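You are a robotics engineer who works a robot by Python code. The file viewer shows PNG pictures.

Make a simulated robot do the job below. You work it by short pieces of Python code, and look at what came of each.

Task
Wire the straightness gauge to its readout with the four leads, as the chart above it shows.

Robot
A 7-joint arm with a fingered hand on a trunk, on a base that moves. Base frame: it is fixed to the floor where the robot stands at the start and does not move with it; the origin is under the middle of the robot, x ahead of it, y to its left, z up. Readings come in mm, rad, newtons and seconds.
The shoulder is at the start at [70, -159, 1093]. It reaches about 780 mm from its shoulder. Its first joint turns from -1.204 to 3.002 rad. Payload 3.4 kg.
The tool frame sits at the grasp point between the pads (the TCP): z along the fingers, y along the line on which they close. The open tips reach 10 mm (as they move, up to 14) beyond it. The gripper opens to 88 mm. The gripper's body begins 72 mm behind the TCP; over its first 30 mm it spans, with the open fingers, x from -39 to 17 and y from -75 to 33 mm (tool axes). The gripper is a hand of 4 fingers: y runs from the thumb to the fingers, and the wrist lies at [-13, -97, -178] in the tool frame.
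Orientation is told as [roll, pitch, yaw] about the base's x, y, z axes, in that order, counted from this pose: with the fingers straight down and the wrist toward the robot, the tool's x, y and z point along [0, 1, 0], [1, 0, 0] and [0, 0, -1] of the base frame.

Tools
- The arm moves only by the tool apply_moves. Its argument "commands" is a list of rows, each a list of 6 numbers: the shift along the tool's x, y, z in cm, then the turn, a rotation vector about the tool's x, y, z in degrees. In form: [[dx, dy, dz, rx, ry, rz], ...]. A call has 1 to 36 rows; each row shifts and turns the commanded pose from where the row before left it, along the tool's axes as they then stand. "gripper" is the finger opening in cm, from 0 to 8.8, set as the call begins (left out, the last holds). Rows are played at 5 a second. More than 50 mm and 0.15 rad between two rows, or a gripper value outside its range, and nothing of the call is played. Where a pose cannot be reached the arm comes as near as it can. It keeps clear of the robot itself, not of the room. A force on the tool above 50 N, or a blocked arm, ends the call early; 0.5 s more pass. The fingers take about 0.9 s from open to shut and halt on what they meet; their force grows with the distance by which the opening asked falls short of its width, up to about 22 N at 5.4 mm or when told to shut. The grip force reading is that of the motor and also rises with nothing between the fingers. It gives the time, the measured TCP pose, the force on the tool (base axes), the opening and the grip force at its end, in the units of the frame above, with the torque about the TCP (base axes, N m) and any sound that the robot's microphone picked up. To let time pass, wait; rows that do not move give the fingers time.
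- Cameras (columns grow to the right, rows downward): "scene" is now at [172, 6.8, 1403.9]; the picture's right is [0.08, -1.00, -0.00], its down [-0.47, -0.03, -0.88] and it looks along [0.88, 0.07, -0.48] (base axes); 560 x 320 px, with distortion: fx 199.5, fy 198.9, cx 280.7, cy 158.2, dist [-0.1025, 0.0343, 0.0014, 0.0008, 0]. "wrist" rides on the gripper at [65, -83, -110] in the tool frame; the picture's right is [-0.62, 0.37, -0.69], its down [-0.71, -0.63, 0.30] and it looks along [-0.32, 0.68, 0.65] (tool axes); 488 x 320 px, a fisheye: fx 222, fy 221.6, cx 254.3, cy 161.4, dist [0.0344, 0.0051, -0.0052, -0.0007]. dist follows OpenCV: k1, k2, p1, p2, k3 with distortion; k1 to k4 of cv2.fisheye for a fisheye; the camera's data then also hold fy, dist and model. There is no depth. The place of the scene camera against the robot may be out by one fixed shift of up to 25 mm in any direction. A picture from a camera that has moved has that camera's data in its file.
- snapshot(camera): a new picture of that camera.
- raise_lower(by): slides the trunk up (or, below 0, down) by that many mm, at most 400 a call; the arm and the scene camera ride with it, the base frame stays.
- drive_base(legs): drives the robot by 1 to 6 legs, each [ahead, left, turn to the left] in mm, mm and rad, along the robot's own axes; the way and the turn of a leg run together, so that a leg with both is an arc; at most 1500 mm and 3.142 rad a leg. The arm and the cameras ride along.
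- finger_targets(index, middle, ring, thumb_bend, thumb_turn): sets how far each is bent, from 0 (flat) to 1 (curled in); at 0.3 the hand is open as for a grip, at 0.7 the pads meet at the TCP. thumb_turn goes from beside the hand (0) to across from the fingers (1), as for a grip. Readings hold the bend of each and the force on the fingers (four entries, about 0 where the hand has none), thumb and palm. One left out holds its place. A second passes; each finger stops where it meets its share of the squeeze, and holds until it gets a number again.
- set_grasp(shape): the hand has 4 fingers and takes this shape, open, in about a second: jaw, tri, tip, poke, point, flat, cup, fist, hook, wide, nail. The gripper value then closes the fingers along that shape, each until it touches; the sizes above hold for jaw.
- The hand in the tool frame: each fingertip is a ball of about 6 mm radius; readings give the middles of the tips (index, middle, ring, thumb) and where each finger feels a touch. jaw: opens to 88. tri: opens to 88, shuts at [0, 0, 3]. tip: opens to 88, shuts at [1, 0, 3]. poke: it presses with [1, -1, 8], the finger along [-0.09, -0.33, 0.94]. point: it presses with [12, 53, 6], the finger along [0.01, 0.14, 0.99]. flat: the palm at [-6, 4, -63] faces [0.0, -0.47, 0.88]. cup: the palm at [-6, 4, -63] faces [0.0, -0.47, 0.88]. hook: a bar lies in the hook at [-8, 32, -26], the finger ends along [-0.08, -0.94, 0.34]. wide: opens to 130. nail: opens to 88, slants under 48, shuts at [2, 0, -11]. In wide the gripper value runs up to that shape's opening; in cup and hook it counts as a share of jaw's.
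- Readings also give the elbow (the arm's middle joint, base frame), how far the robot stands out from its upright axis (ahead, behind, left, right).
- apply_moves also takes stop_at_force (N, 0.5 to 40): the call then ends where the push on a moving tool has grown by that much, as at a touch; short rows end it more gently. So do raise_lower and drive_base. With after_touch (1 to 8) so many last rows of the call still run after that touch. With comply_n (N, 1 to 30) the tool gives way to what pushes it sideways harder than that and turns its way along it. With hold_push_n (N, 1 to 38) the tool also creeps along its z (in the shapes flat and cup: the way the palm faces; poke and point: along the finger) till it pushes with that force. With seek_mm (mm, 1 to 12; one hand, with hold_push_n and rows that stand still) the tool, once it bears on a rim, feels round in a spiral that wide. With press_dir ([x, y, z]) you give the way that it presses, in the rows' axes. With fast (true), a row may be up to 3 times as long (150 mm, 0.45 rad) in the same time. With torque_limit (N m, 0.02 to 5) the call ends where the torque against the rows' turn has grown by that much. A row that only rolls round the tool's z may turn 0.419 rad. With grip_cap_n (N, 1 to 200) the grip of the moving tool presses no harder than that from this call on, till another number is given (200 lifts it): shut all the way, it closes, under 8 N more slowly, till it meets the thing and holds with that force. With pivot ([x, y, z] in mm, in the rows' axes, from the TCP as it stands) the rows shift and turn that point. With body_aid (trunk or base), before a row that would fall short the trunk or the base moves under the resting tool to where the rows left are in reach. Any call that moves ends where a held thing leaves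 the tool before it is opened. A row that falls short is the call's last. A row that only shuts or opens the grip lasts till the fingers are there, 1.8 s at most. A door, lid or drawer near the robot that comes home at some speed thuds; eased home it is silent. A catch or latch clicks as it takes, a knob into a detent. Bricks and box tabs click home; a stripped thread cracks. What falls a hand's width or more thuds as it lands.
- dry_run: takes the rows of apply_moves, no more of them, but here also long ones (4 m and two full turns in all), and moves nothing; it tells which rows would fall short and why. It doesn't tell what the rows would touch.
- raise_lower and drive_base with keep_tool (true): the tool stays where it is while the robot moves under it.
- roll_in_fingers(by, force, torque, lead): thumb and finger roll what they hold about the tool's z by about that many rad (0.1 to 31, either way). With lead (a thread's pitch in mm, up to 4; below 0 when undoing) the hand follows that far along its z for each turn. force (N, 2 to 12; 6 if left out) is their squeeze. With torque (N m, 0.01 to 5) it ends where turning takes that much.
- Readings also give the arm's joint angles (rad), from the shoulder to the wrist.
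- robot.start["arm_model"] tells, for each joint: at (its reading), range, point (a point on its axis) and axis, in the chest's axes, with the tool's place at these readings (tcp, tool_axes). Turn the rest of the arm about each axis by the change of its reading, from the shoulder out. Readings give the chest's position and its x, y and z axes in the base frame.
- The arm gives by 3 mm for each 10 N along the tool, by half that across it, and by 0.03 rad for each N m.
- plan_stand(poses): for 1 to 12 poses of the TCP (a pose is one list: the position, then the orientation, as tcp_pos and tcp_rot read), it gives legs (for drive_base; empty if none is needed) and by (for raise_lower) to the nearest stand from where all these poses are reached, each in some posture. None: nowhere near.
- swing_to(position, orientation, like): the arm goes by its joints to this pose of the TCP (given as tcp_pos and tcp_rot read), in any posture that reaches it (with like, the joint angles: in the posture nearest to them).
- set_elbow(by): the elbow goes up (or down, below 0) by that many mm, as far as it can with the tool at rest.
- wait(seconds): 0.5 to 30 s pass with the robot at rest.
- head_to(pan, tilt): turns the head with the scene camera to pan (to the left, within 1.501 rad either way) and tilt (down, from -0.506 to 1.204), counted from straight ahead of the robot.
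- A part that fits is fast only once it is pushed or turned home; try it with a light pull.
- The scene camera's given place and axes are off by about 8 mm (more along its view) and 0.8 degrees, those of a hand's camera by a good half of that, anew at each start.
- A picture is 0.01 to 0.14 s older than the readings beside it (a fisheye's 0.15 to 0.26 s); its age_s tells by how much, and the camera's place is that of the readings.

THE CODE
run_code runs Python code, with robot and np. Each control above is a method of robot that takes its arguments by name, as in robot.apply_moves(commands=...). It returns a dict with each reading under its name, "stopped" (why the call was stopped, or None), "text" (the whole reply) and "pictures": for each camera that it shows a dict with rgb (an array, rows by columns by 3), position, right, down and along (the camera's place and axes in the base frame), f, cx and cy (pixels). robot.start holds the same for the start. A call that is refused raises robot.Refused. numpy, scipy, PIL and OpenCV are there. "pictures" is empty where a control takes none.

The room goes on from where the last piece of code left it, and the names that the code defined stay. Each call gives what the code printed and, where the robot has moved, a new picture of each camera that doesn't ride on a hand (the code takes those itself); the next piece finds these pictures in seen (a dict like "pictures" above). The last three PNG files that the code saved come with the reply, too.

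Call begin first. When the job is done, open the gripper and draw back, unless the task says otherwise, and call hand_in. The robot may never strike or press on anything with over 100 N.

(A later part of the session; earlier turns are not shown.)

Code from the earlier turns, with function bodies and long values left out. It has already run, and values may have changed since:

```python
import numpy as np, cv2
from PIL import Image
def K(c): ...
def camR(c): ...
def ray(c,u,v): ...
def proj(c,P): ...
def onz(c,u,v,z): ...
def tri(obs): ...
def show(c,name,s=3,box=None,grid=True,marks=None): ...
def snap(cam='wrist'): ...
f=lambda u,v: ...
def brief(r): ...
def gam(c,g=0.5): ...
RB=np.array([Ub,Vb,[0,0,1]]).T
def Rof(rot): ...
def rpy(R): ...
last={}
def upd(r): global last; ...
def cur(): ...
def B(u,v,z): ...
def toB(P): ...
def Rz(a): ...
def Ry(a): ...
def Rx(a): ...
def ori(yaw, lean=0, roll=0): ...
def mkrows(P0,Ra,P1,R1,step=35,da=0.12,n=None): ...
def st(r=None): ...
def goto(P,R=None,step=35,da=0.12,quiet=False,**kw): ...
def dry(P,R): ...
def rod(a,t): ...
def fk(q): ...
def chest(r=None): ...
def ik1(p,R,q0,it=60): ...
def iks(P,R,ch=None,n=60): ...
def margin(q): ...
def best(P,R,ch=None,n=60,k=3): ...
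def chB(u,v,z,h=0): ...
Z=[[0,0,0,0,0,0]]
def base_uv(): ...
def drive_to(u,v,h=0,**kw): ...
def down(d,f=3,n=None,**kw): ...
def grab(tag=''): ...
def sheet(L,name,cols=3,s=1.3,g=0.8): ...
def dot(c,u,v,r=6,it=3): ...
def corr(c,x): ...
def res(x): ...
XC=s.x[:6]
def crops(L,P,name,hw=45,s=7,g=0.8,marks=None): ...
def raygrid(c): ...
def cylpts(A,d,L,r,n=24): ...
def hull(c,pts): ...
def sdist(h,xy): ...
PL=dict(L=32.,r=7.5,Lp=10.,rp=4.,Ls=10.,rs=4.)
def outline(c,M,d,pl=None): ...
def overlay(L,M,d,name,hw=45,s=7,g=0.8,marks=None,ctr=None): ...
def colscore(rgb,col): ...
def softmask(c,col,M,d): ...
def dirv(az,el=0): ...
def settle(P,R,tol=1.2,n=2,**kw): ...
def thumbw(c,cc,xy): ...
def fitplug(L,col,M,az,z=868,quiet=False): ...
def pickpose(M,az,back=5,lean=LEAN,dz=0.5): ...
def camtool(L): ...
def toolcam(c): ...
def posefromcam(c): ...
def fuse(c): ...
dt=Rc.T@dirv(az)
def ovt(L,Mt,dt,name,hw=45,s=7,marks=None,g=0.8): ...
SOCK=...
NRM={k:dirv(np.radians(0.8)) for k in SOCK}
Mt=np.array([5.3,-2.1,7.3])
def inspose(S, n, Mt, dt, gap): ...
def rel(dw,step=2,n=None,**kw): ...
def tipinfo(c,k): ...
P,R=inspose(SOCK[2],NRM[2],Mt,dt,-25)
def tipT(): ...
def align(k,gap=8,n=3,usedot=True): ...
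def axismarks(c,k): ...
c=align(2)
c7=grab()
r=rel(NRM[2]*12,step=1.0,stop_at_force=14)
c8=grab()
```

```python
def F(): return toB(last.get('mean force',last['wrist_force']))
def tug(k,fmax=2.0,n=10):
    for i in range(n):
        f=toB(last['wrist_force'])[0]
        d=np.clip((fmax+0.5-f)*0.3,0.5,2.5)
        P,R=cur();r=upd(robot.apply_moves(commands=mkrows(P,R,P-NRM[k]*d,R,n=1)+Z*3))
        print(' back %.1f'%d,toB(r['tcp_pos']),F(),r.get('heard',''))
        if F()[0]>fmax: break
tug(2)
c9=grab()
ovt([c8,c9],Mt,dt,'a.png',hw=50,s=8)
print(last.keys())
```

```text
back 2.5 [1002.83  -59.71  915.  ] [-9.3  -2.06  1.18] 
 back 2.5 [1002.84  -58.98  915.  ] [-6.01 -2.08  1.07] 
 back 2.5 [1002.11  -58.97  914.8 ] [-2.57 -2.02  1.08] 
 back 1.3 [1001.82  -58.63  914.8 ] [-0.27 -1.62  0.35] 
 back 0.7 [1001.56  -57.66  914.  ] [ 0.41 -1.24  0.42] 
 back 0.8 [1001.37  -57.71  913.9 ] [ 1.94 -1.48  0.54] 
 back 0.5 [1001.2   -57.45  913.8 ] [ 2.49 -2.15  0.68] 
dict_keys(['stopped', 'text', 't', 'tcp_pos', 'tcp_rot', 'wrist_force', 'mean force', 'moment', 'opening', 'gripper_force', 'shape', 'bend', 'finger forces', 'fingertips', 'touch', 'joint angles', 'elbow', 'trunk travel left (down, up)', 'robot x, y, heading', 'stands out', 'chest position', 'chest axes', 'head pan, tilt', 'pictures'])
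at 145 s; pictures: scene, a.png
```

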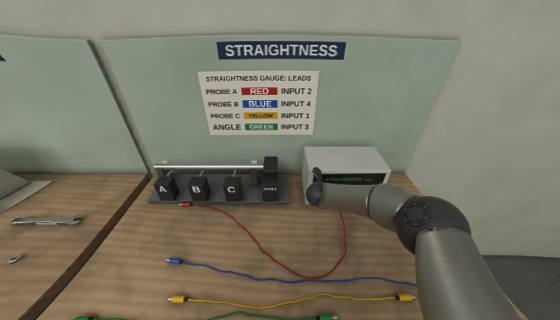

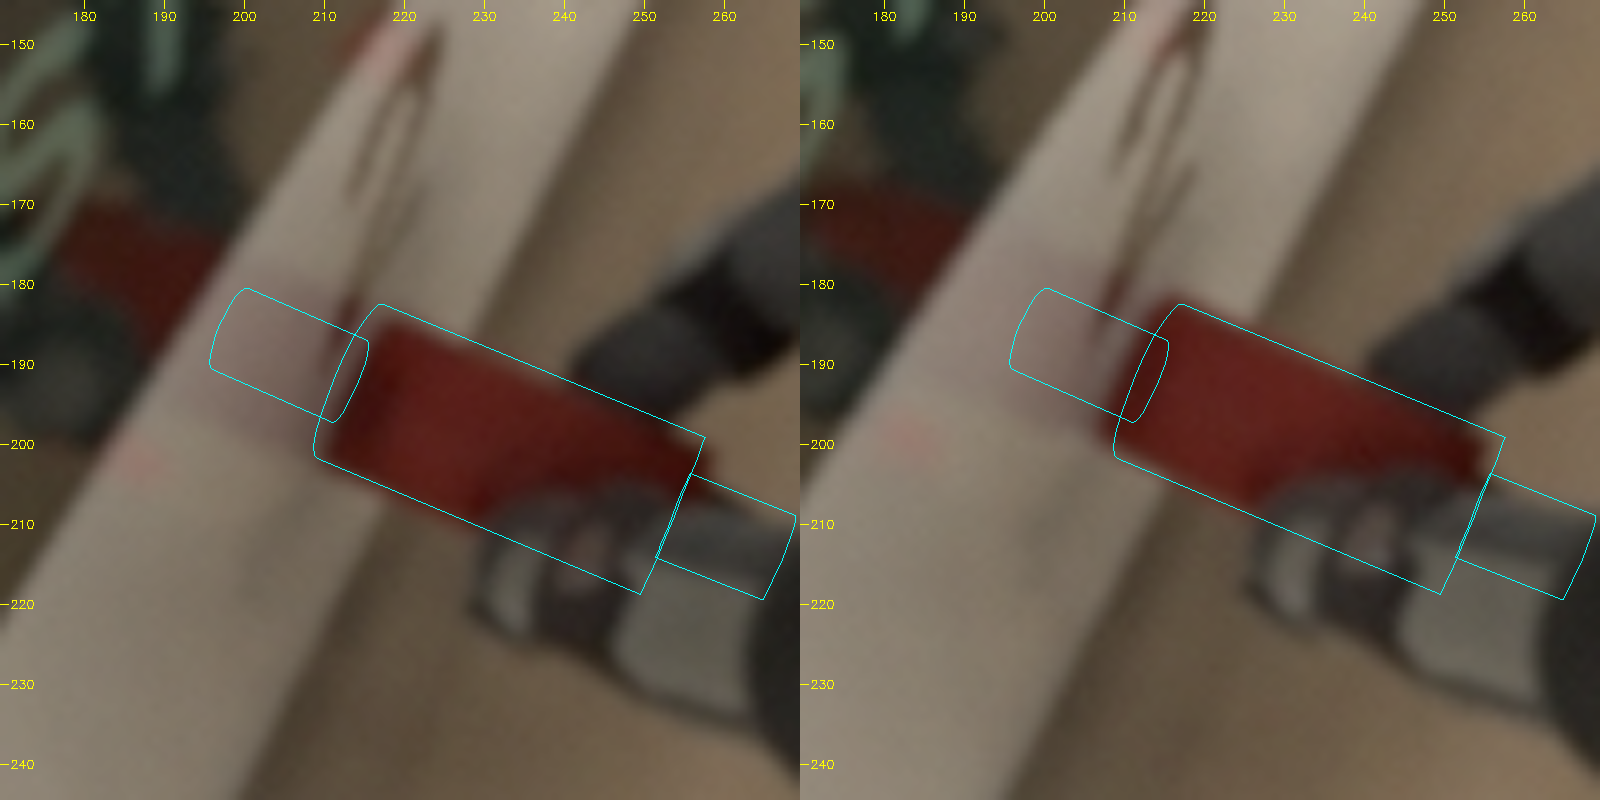

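```python
def release(k):
    rel(NRM[k]*2.5)
    r=upd(robot.apply_moves(commands=Z*5,gripper=2.8));st()
    rel(-NRM[k]*12+np.array([0,0,25.]),step=6,stop_at_force=4)
    rel(-NRM[k]*50+np.array([0,0,25.]),step=15);st()
release(2)
c=grab();show(gam(c,.8),'a.png',3)
```

```text
t 147.1 stop None P [1002.39  -57.65  914.1 ] x [ 0.82 -0.04  0.58] z [ 0.57 -0.03 -0.82] F [ 0.16  0.56 -0.8 ] open 28.2 gf 0.0
t 149.9 stop None P [938.74 -57.9  965.5 ] x [ 0.82 -0.05  0.58] z [ 0.58 -0.03 -0.82] F [ 0.73 -0.43  0.8 ] open 28.2 gf 0.0
at 150 s; pictures: scene, a.png
```

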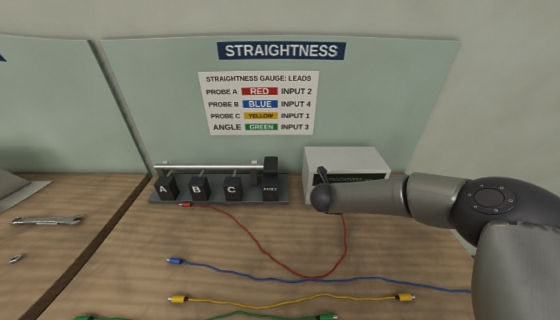

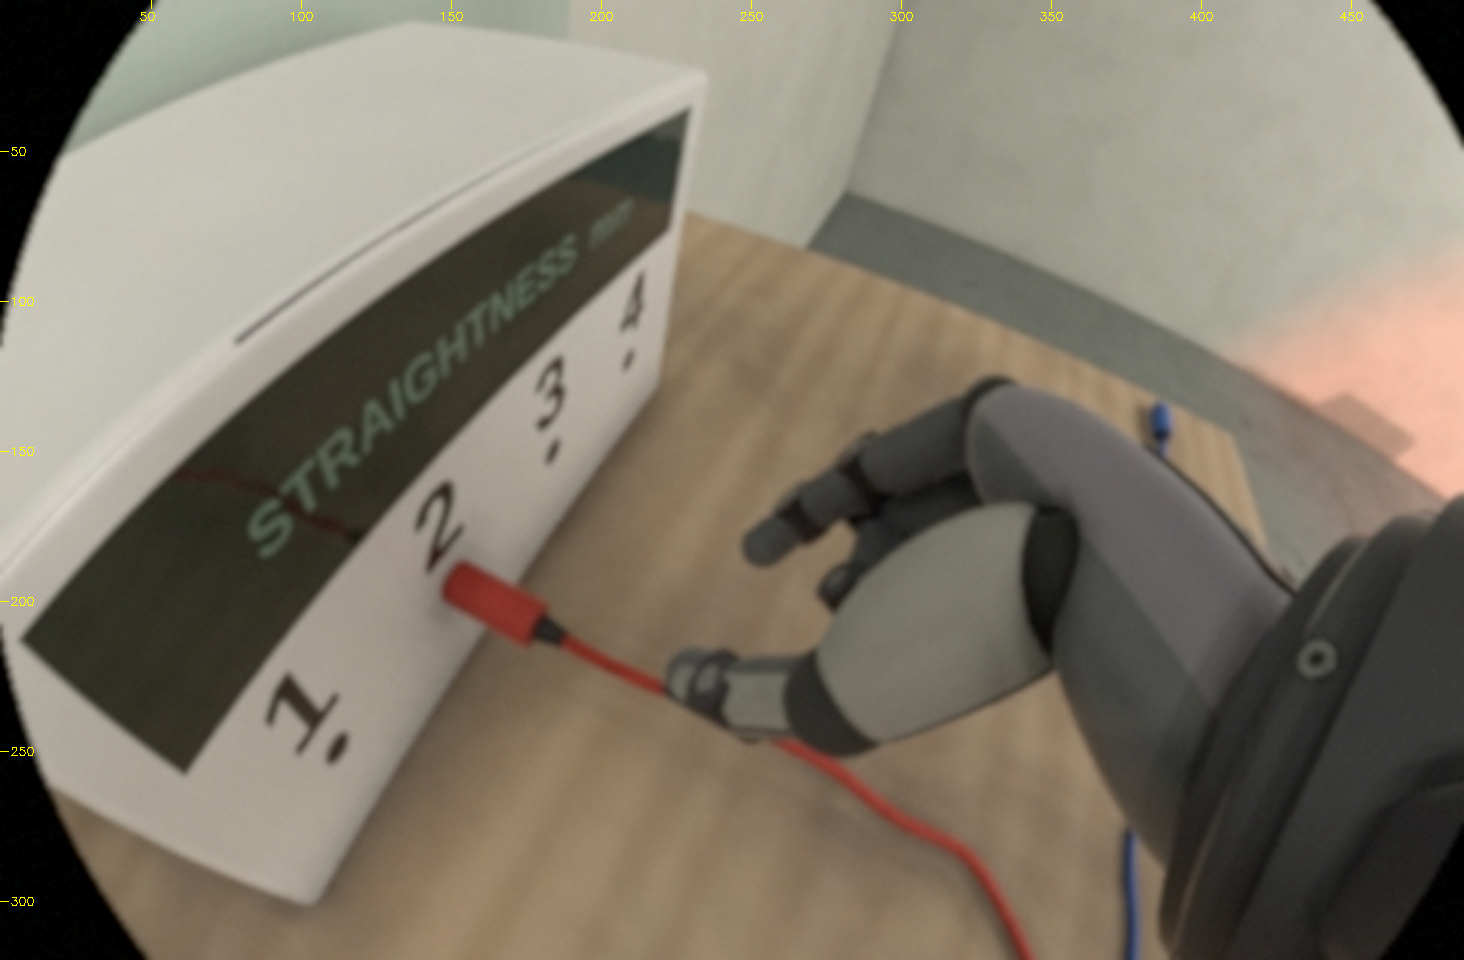

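```python
goto(B(850,-20,990),ori(-45,20));print(last['joint angles'])
upd(robot.head_to(pan=0.5,tilt=1.2));sa=snap('scene')
upd(robot.head_to(pan=0.35,tilt=0.65));sb=snap('scene')
show(gam(sa,.7),'a.png',3);show(gam(sb,.7),'b.png',3)
```

```text
t 152.6 stop None P [849.42 -21.17 988.4 ] x [0.66 0.67 0.34] z [ 0.24  0.24 -0.94] F [0.  0.  0.7] open 28.2 gf 0.1
   err 2.1 mm 0.2 deg
[2.417, 0.71, 0.48, 2.115, 1.031, 0.927, -0.73]
at 155 s; pictures: scene, a.png, b.png
```

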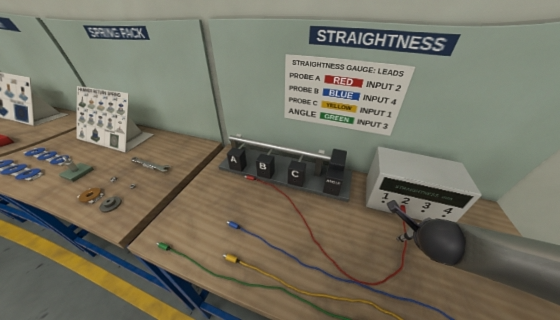

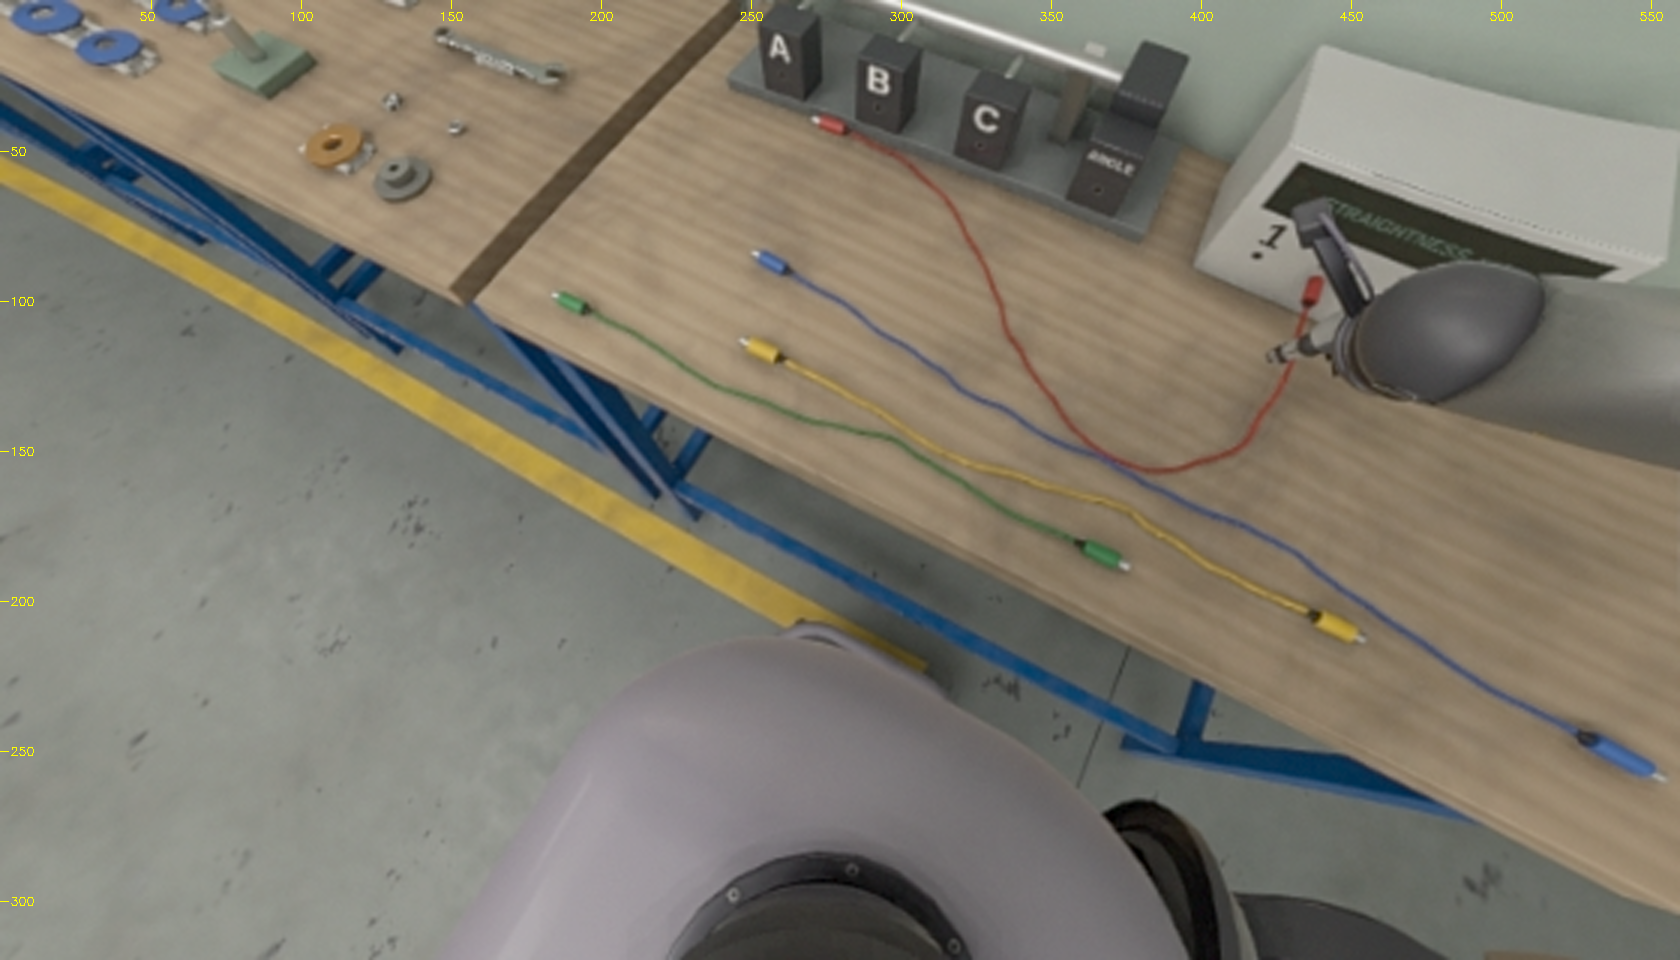

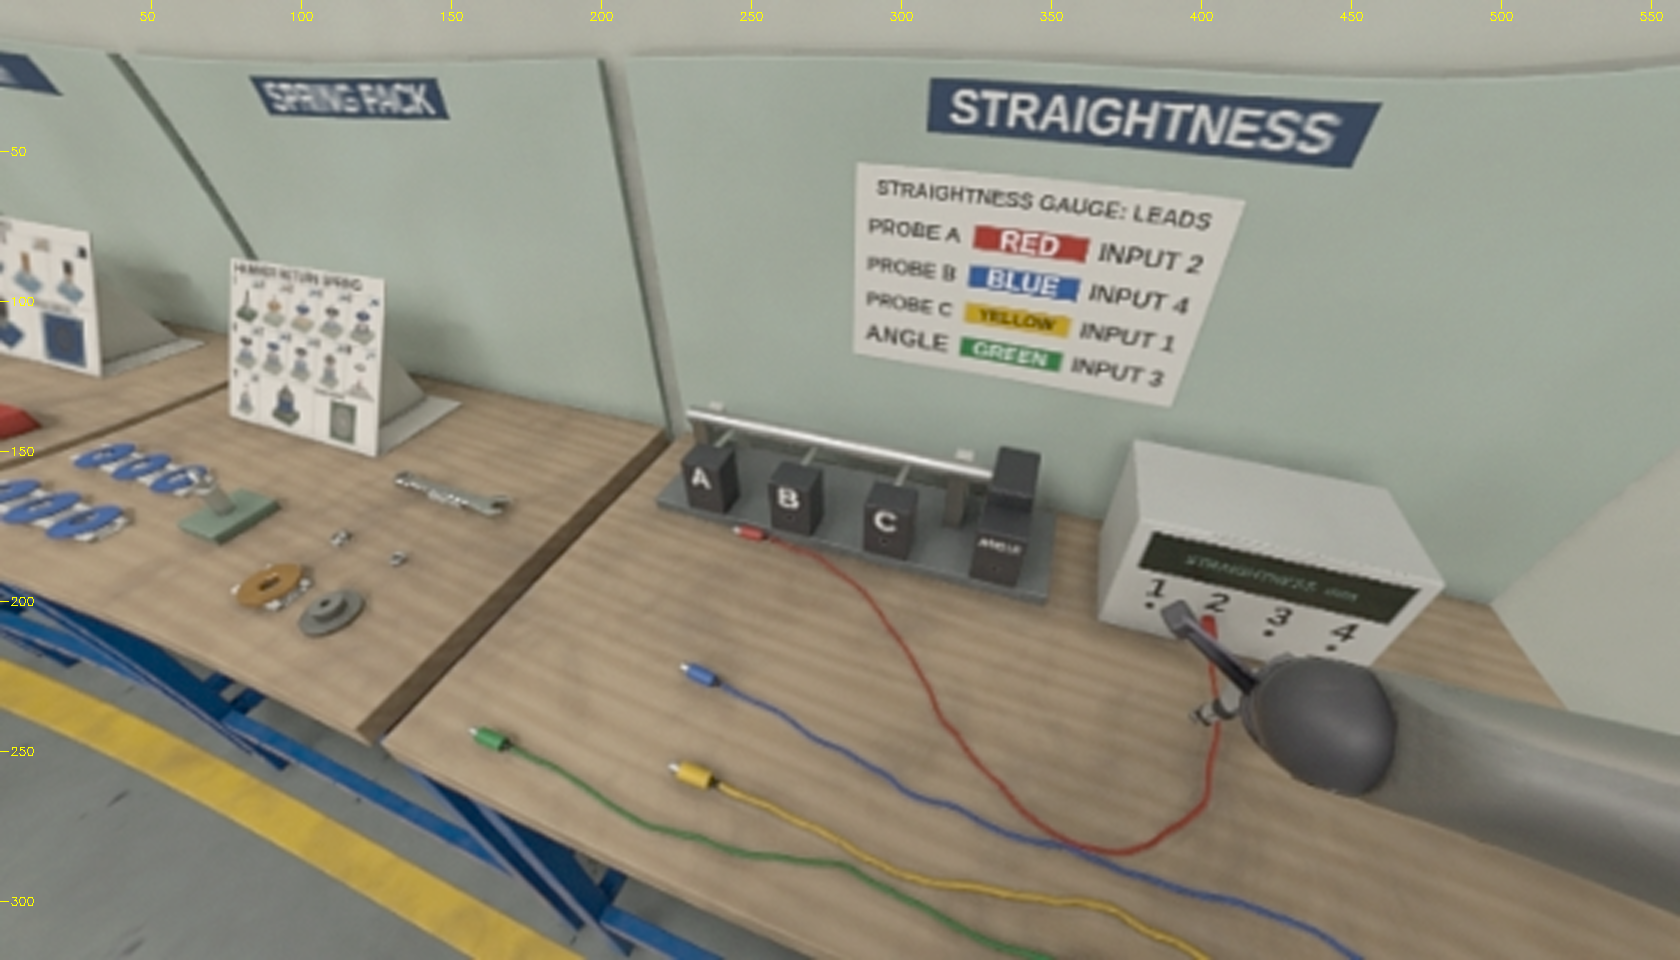

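```python
upd(robot.head_to(pan=0,tilt=0.75))
drive_to(325,480)
G=[]
for P,R in [(B(900,150,930),ori(-20,10)),(B(920,230,925),ori(-80,35)),(B(900,280,925),ori(-20,10)),(B(920,360,925),ori(-80,35)),(B(910,410,925),ori(-20,10))]:
    t=dry(P,R)
    if 'every row' not in t: print(t); continue
    goto(P,R,quiet=True); print(last['joint angles']); G.append(grab())
drive_to(325,680)
for P,R in [(B(920,490,925),ori(-80,35)),(B(920,470,925),ori(0,10)),(B(910,540,925),ori(-20,10)),(B(920,620,925),ori(-80,35))]:
    t=dry(P,R)
    if 'every row' not in t: print(t); continue
    goto(P,R,quiet=True); print(last['joint angles']); G.append(grab())
sheet(G,'a.png',g=0.55)
```

```text
base [325.89 480.87  -0.  ] None [551.0, 253.0, 259.0, 407.0]
[2.313, 0.742, 0.119, 1.588, 1.532, 0.229, -1.895]
[1.981, 0.681, 0.639, 1.74, 0.848, 1.129, -0.164]
[2.199, 0.637, 0.41, 1.758, 1.063, 0.518, -1.295]
[1.895, 0.346, 0.777, 1.663, 1.03, 1.312, -0.042]
[2.059, 0.387, 0.667, 1.691, 1.14, 0.73, -1.166]
base [325.12 683.68   0.  ] None [625.0, 252.0, 263.0, 322.0]
[1.96, 0.55, 0.698, 1.738, 0.935, 1.216, -0.11]
[2.243, 0.365, 0.037, 1.576, 0.997, -0.103, -1.26]
[2.239, 0.286, 0.283, 1.721, 1.162, 0.391, -1.045]
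[1.997, 0.054, 0.621, 1.564, 1.286, 1.176, 0.038]
at 187 s; pictures: scene, a.png
```

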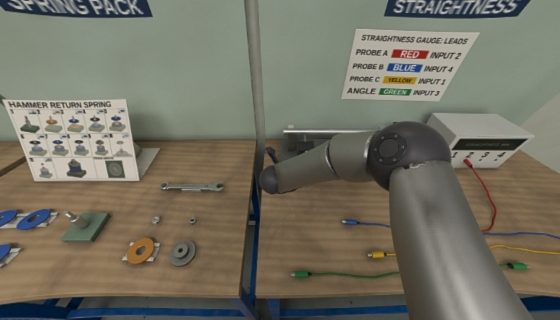

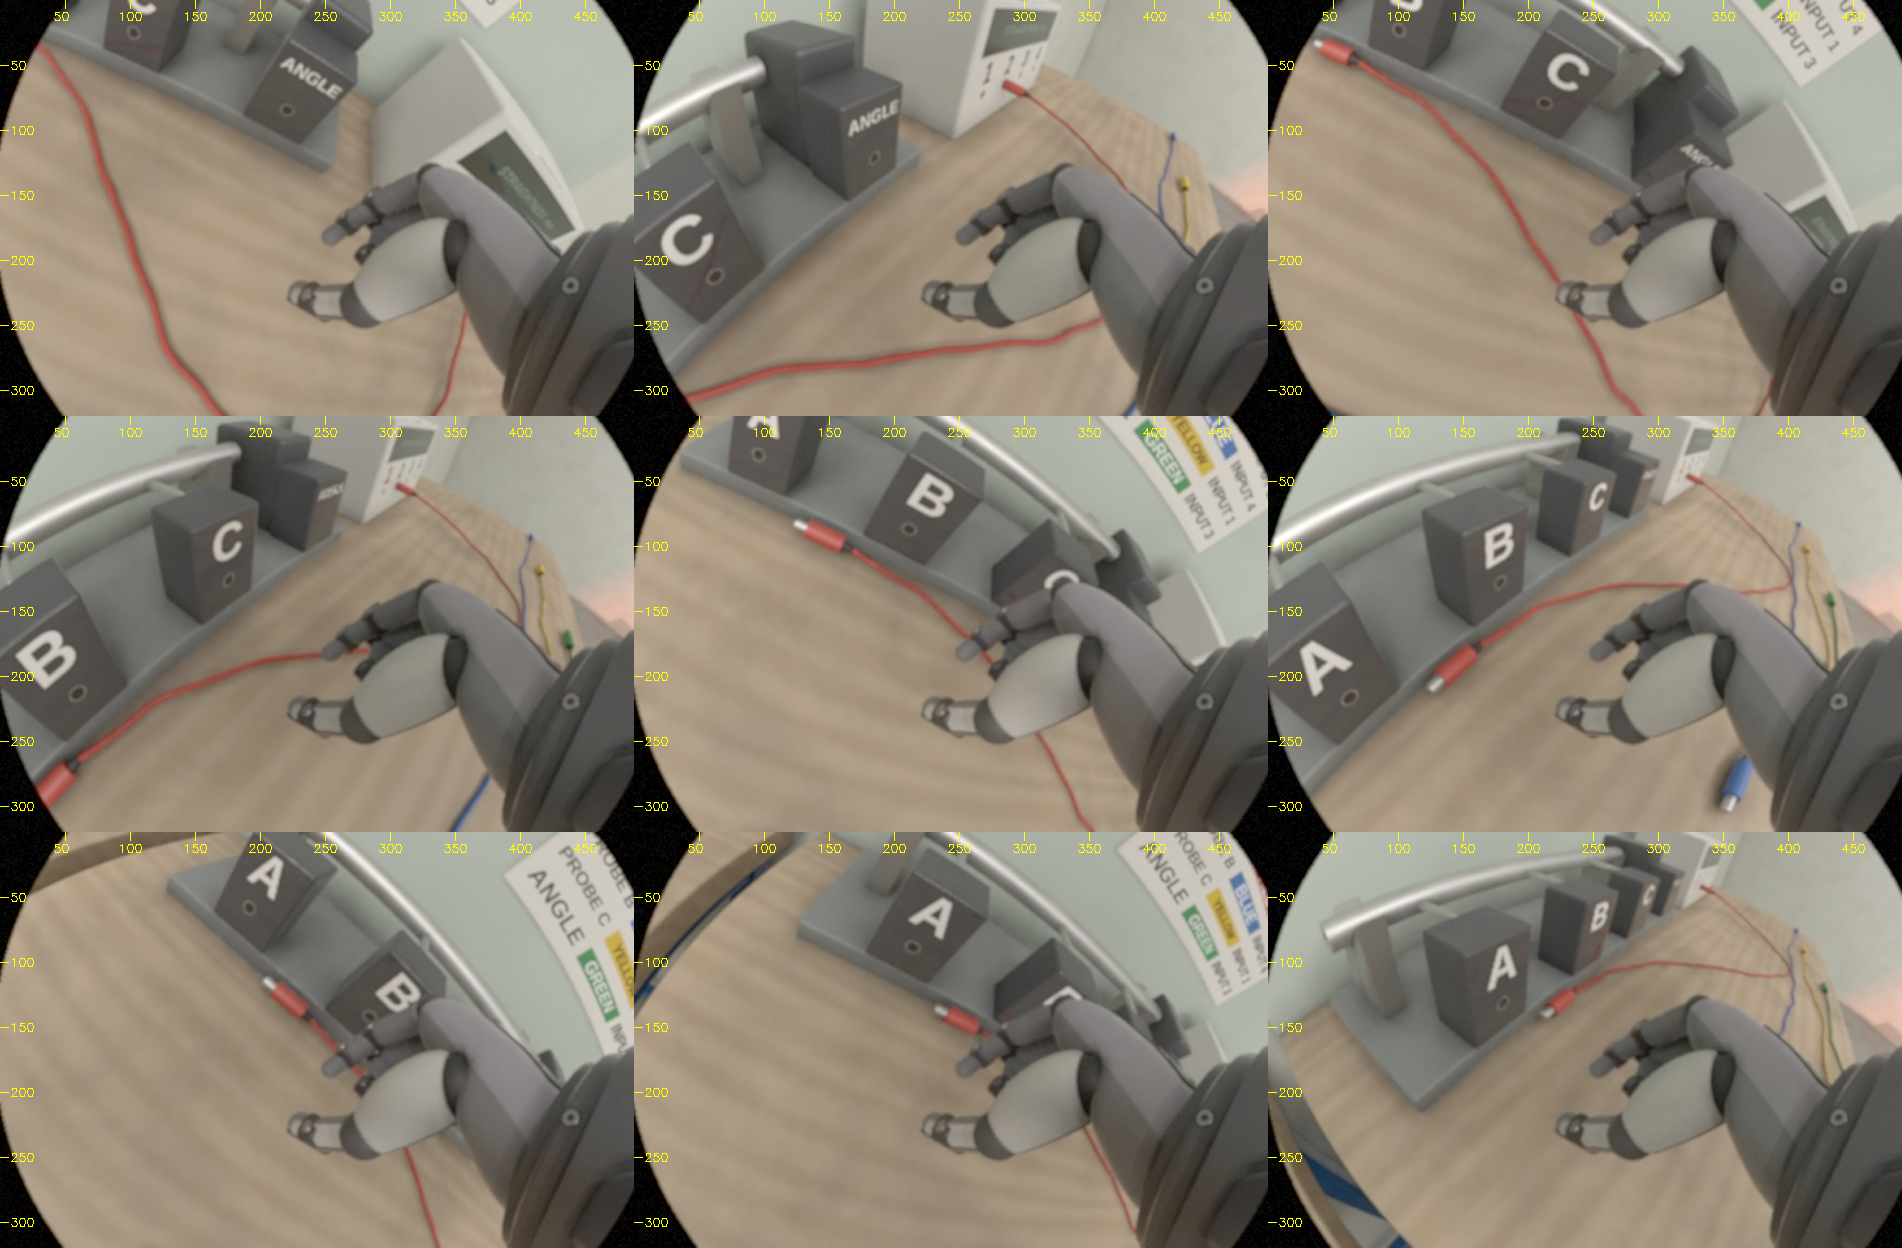

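```python
def sh2px(i,X,Y): return (X-634*(i%3)+.5)/1.3-.5,(Y-416*(i//3)+.5)/1.3-.5
def dot2(c,u,v,r=4):
    g=cv2.GaussianBlur(c['rgb'].astype(float).mean(2),(0,0),0.6)
    for i in range(4):
        x0,y0=int(round(u)),int(round(v));yy,xx=np.mgrid[y0-r-1:y0+r+2,x0-r-1:x0+r+2]
        p=g[yy,xx];m=np.hypot(xx-u,yy-v)<=r
        w=np.clip(np.percentile(p[m],50)-p,0,None)*m
        u,v=(w*xx).sum()/w.sum(),(w*yy).sum()/w.sum()
    return u,v
raw={'N':{0:(287,110),1:(875,158)},'C':{0:(134,33),1:(715,276),2:(1545,103),3:(228,580)},'B':{2:(1399,31),3:(78,693),4:(909,529),5:(1500,582)},'A':{4:(758,454),5:(1349,698),6:(249,908),7:(912,947),8:(1503,1003)}}
GC=[corr(c,XC) for c in G]
for k,d in raw.items():
    ob=[(GC[i],*dot2(G[i],*sh2px(i,*p))) for i,p in d.items()]
    P,e=tri(ob);print(k,toB(P),e);SOCK[k]=P
for nm,d in {'plateFL top':{7:(797,923),8:(1421,1100),6:(167,877)},'plateFR top':{0:(329,160),1:(919,149)},'B botL':{4:(864,529),5:(1474,626),3:(67,742)},'B topL':{4:(908,450),5:(1462,523)},'B topR':{4:(984,500),5:(1526,502)},'A botR':{6:(263,952),7:(920,981),5:(1398,688)}}.items():
    P,e=tri([(GC[i],*sh2px(i,*p)) for i,p in d.items()]);print(nm,toB(P),e)
M0=tri([(GC[i],*sh2px(i,*p)) for i,p in {4:(825,535),5:(1455,666),6:(289,998),7:(963,1020)}.items()])[0]
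M,az=fitplug([G[i] for i in (4,5,6,7)],'red',M0,np.radians(95))
overlay([G[i] for i in (4,5,6,7)],M,dirv(az),'a.png',hw=40,s=6,g=.6);
```

```text
N [1027.14  186.46  907.97] [[0.1, -0.1], [0.0, 0.1]]
C [1023.22  328.    908.13] [[-0.0, -0.5], [-0.4, -0.5], [-0.4, 1.1], [-0.1, -0.2]]
B [1019.05  458.71  909.82] [[-0.6, 0.1], [-0.6, -1.2], [-0.0, 0.7], [-0.1, 0.0]]
A [1016.48  588.86  909.91] [[0.1, 0.1], [-1.3, -0.9], [0.2, -0.8], [0.4, 1.3], [0.2, 1.1]]
plateFL top [1012.8   675.63  880.08] [[1.9, 1.5], [-0.6, 2.0], [0.3, -1.5]]
plateFR top [1026.64  126.37  884.88] [[0.7, -0.6], [0.1, 0.9]]
B botL [1017.45  487.58  886.27] [[-0.3, 3.3], [0.4, -0.8], [-4.0, -1.1]]
B topL [1018.03  488.66  968.8 ] [[2.4, -2.3], [0.4, 3.6]]
B topR [1026.16  427.6   962.19] [[0.7, -0.6], [0.0, 0.9]]
A botR [1028.22  561.61  872.14] [[-1.3, 0.9], [2.0, 1.7], [-3.6, -0.4]]
plug [1011.53  514.21  868.84] az 92.0 cost 185.8
at 187 s; pictures: a.png
```

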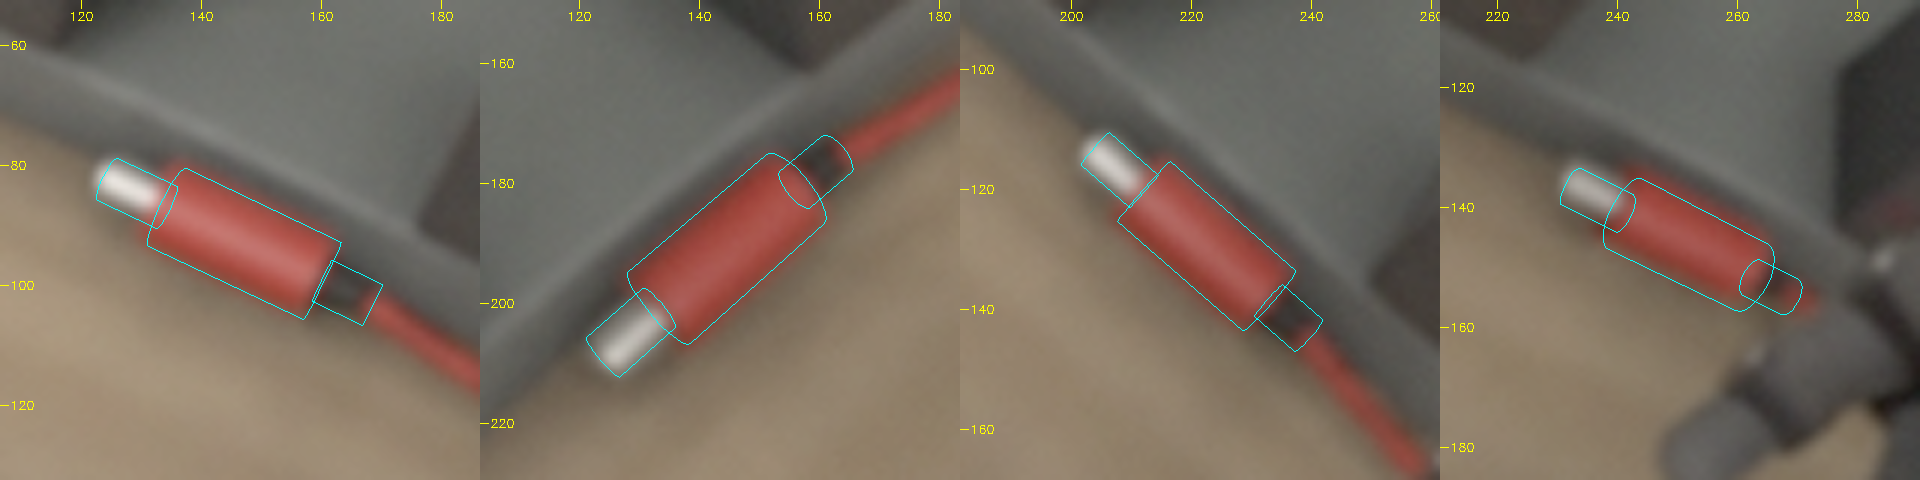

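```python
for k in 'ABCN': NRM[k]=dirv(np.radians(1.4))
def scorr(c):
    d=dict(c);d['position']=c['position']+B(3,-3,-28);return d
def ortho(c,u0,u1,v0,v1,z=862.5,s=3,g=0.7,marks=None):
    cc=corr(c,XC) if c['model']=='fisheye' else scorr(c)
    uu,vv=np.meshgrid(np.arange(u1,u0,-1/s),np.arange(v1,v0,-1/s),indexing='ij')
    P=np.stack([uu,vv,uu*0+z],-1).reshape(-1,3)@RB.T
    p=proj(cc,P).reshape(uu.shape+(2,)).astype(np.float32)
    o=cv2.remap(gam(c,g)['rgb'],p[...,0],p[...,1],cv2.INTER_CUBIC)
    stp=50 if s>=1.2 else 100
    for u in range(int(u0//stp+1)*stp,int(u1),stp):
        for v in range(int(v0//stp+1)*stp,int(v1),stp): cv2.drawMarker(o,(int((v1-v)*s),int((u1-u)*s)),(255,255,255),cv2.MARKER_CROSS,7,1)
        cv2.putText(o,str(u),(2,int((u1-u)*s)+4),0,.45,(255,255,0),1)
    for v in range(int(v0//stp+1)*stp,int(v1),stp): cv2.putText(o,str(v),(int((v1-v)*s)-14,14),0,.45,(255,255,0),1)
    if marks is not None:
        for m in marks: m=toB(m);cv2.drawMarker(o,(int((v1-m[1])*s),int((u1-m[0])*s)),(255,0,255),cv2.MARKER_TILTED_CROSS,9,1)
    return o
Image.fromarray(np.hstack([ortho(G[2],850,1060,270,560),ortho(G[3],850,1060,270,560)])).save('a.png')
Image.fromarray(ortho(sa,580,1100,-500,780,s=1.4)).save('b.png')
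```

```text
at 187 s; pictures: a.png, b.png
```

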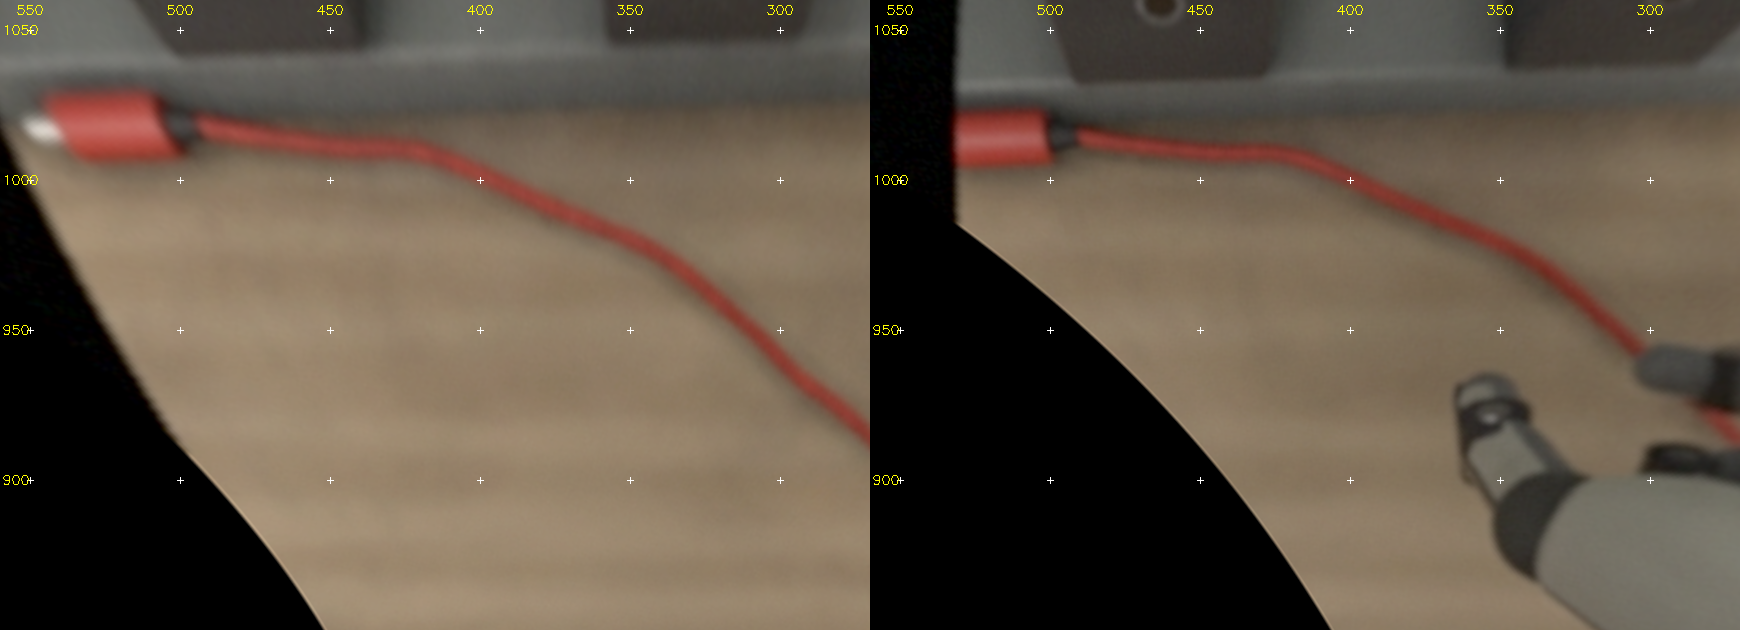

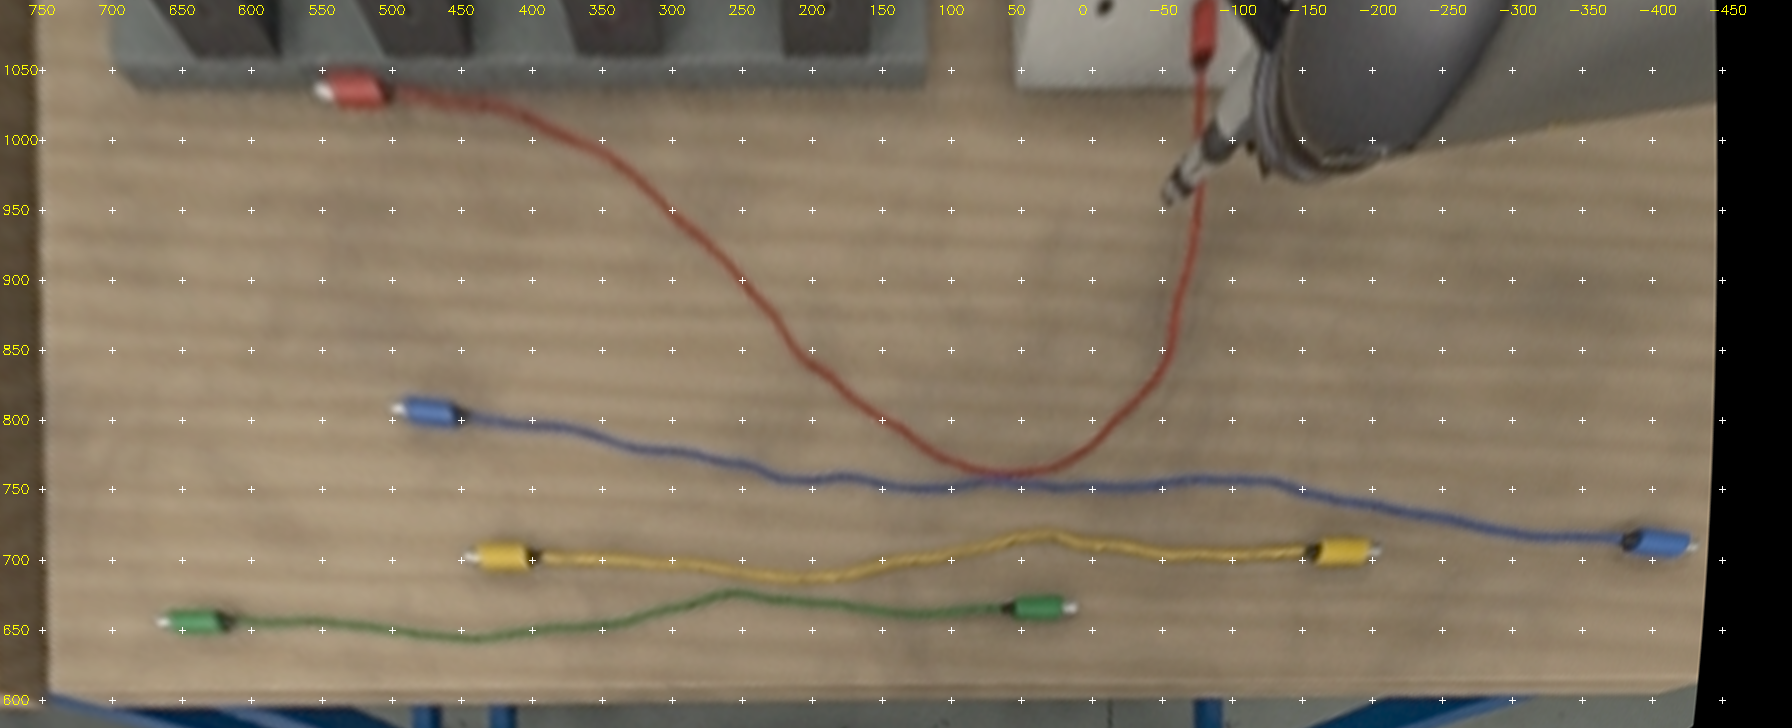

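```python
goto(B(890,480,950),ori(-50,15),quiet=True)
R=ori(-28,0)
goto(B(940,350,930),R,quiet=True)
upd(robot.apply_moves(commands=Z*3,gripper=1.8))
goto(B(975,345,900),R,step=8,stop_at_force=3)
c=grab()
Image.fromarray(ortho(c,880,1060,250,470,s=4,marks=[B(975,345,0)])).save('a.png');show(gam(c,.7),'b.png',2)
```

```text
t 195.1 stop None P [974.68 345.21 899.3 ] x [ 0.47  0.88 -0.  ] z [ 0.   -0.01 -1.  ] F [-0.37  0.21  0.  ] open 14.9 gf 0.1
   err 0.8 mm 0.3 deg
at 196 s; pictures: scene, a.png, b.png
```

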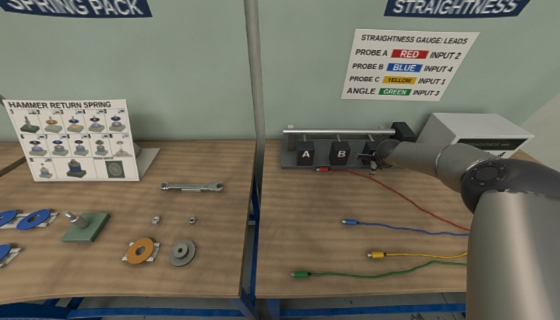

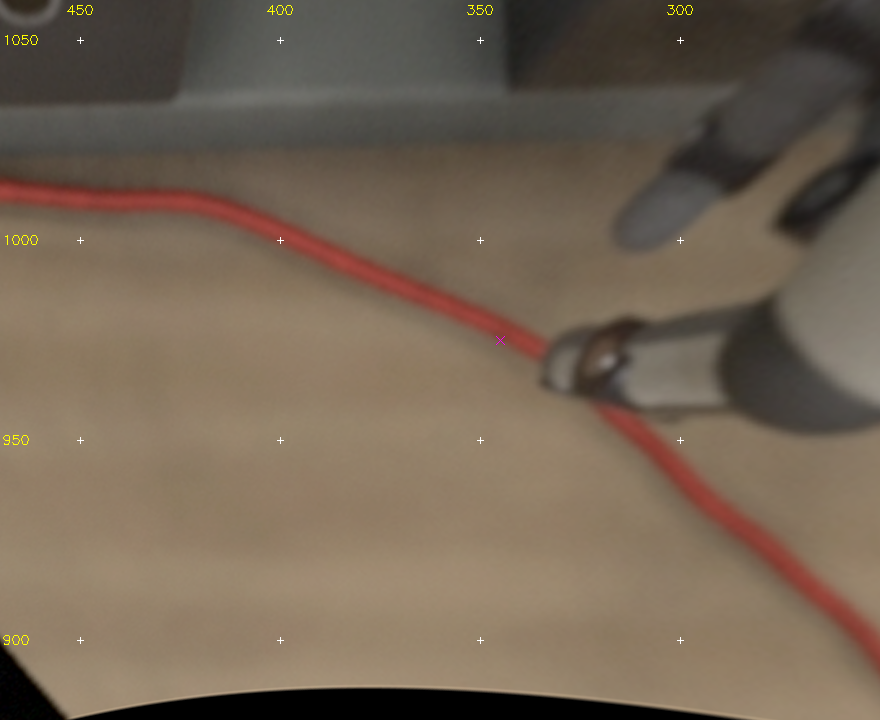

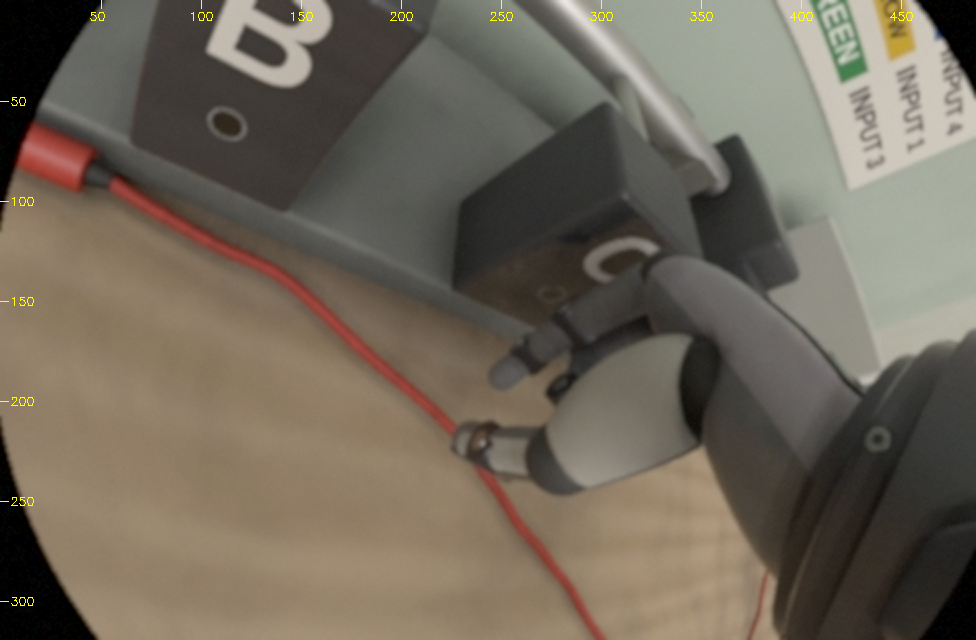

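```python
goto(B(977,345,864),R,step=3,stop_at_force=2.5)
r=upd(robot.apply_moves(commands=Z*5,gripper=0.0,grip_cap_n=10));print(r['opening'],r['finger forces'],r['fingertips'],r['wrist_force'])
c1=grab()
rel([0,0,4.],step=2)
rel(B(-25,5,4),step=5,stop_at_force=5);st();print(last['finger forces'])
c2=grab();sheet([c1,c2],'a.png',cols=2,s=2,g=.7)
```

```text
t 198.5 stop stopped in row 12: the force on the tool changed by as much as was asked; the commanded pose now lies on the row's line, as far along as the tool got P [977.83 345.42 870.9 ] x [ 0.47  0.88 -0.  ] z [ 0. -0. -1.] F [-0.19 -0.46  0.7 ] open 17.2 gf 0.0
   err 7.0 mm 0.2 deg
0.0 [0.0, 0.0, 0.0, 0.1, 0.4, 0.0] [[1.0, 3.3, 3.5], [-6.1, -2.9, -46.6], [-21.5, -6.2, -51.0], [0.0, -6.1, 2.6]] [-0.4, 0.3, 1.4]
t 203.2 stop None P [951.19 349.98 878.7 ] x [ 0.47  0.88 -0.  ] z [ 0. -0. -1.] F [ 0.22 -0.05 -0.3 ] open 0.0 gf 10.0
[0.0, 0.0, 0.0, 0.0, 0.0, 0.1]
at 204 s; pictures: scene, a.png
```

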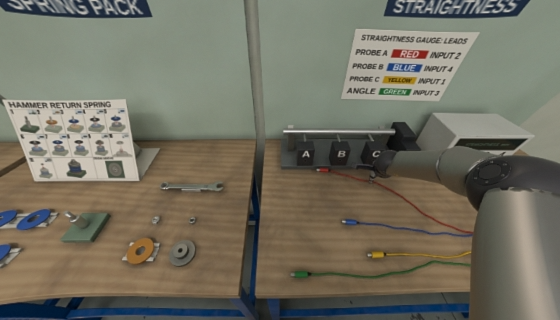

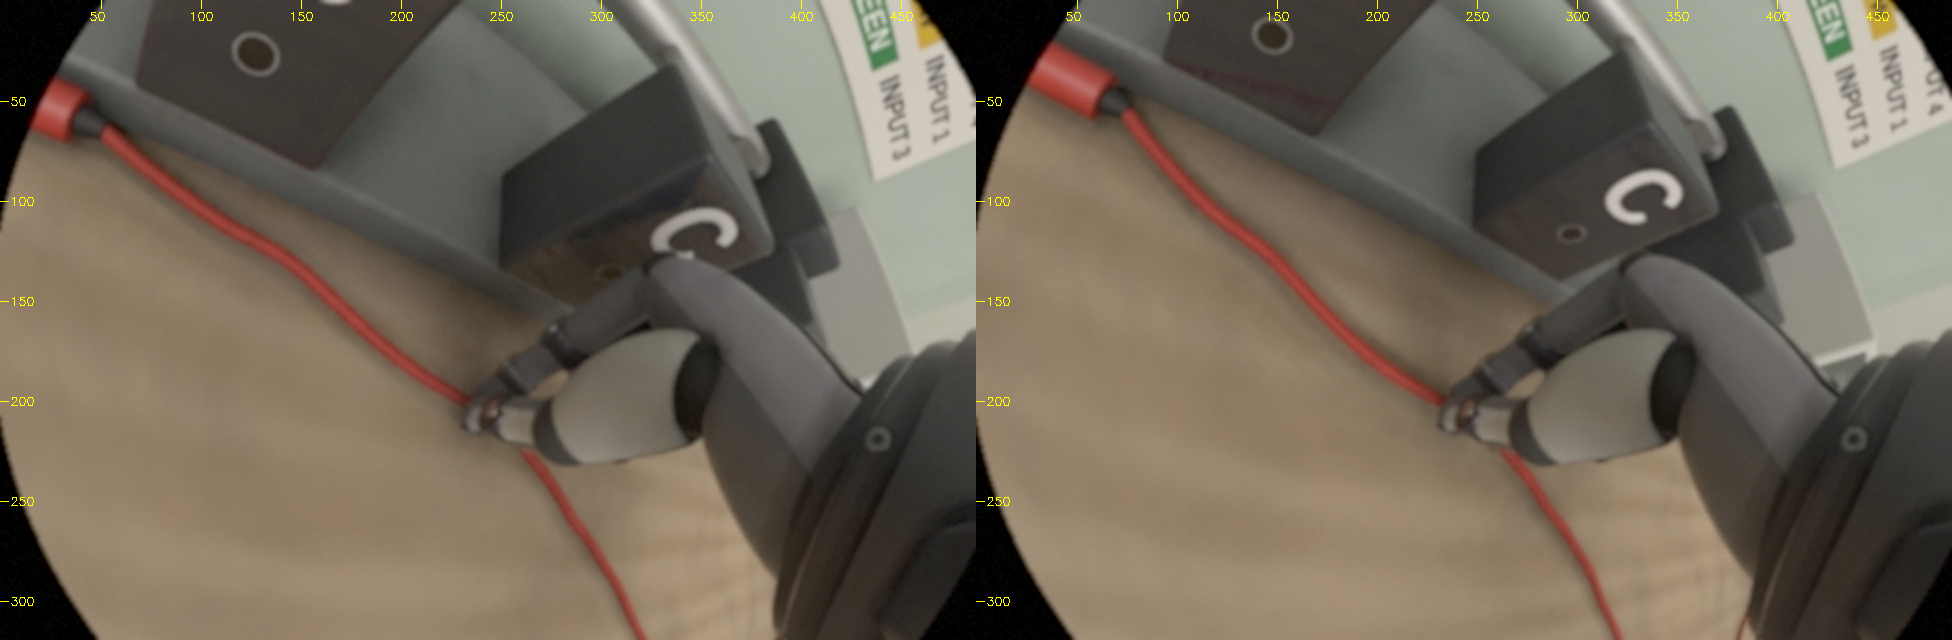

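```python
goto(B(875,350,882),ori(-20),step=8,stop_at_force=5)
c1=grab();s=snap('scene')
show(gam(c1,.7),'a.png',2);Image.fromarray(ortho(s,580,1100,-300,780,s=1.4)).save('b.png')
```

```text
t 207.2 stop None P [875.83 349.43 881.2 ] x [0.34 0.94 0.01] z [-0.    0.01 -1.  ] F [ 0.59 -0.26 -0.3 ] open 0.0 gf 10.2
   err 1.3 mm 0.5 deg
at 208 s; pictures: scene, a.png, b.png
```

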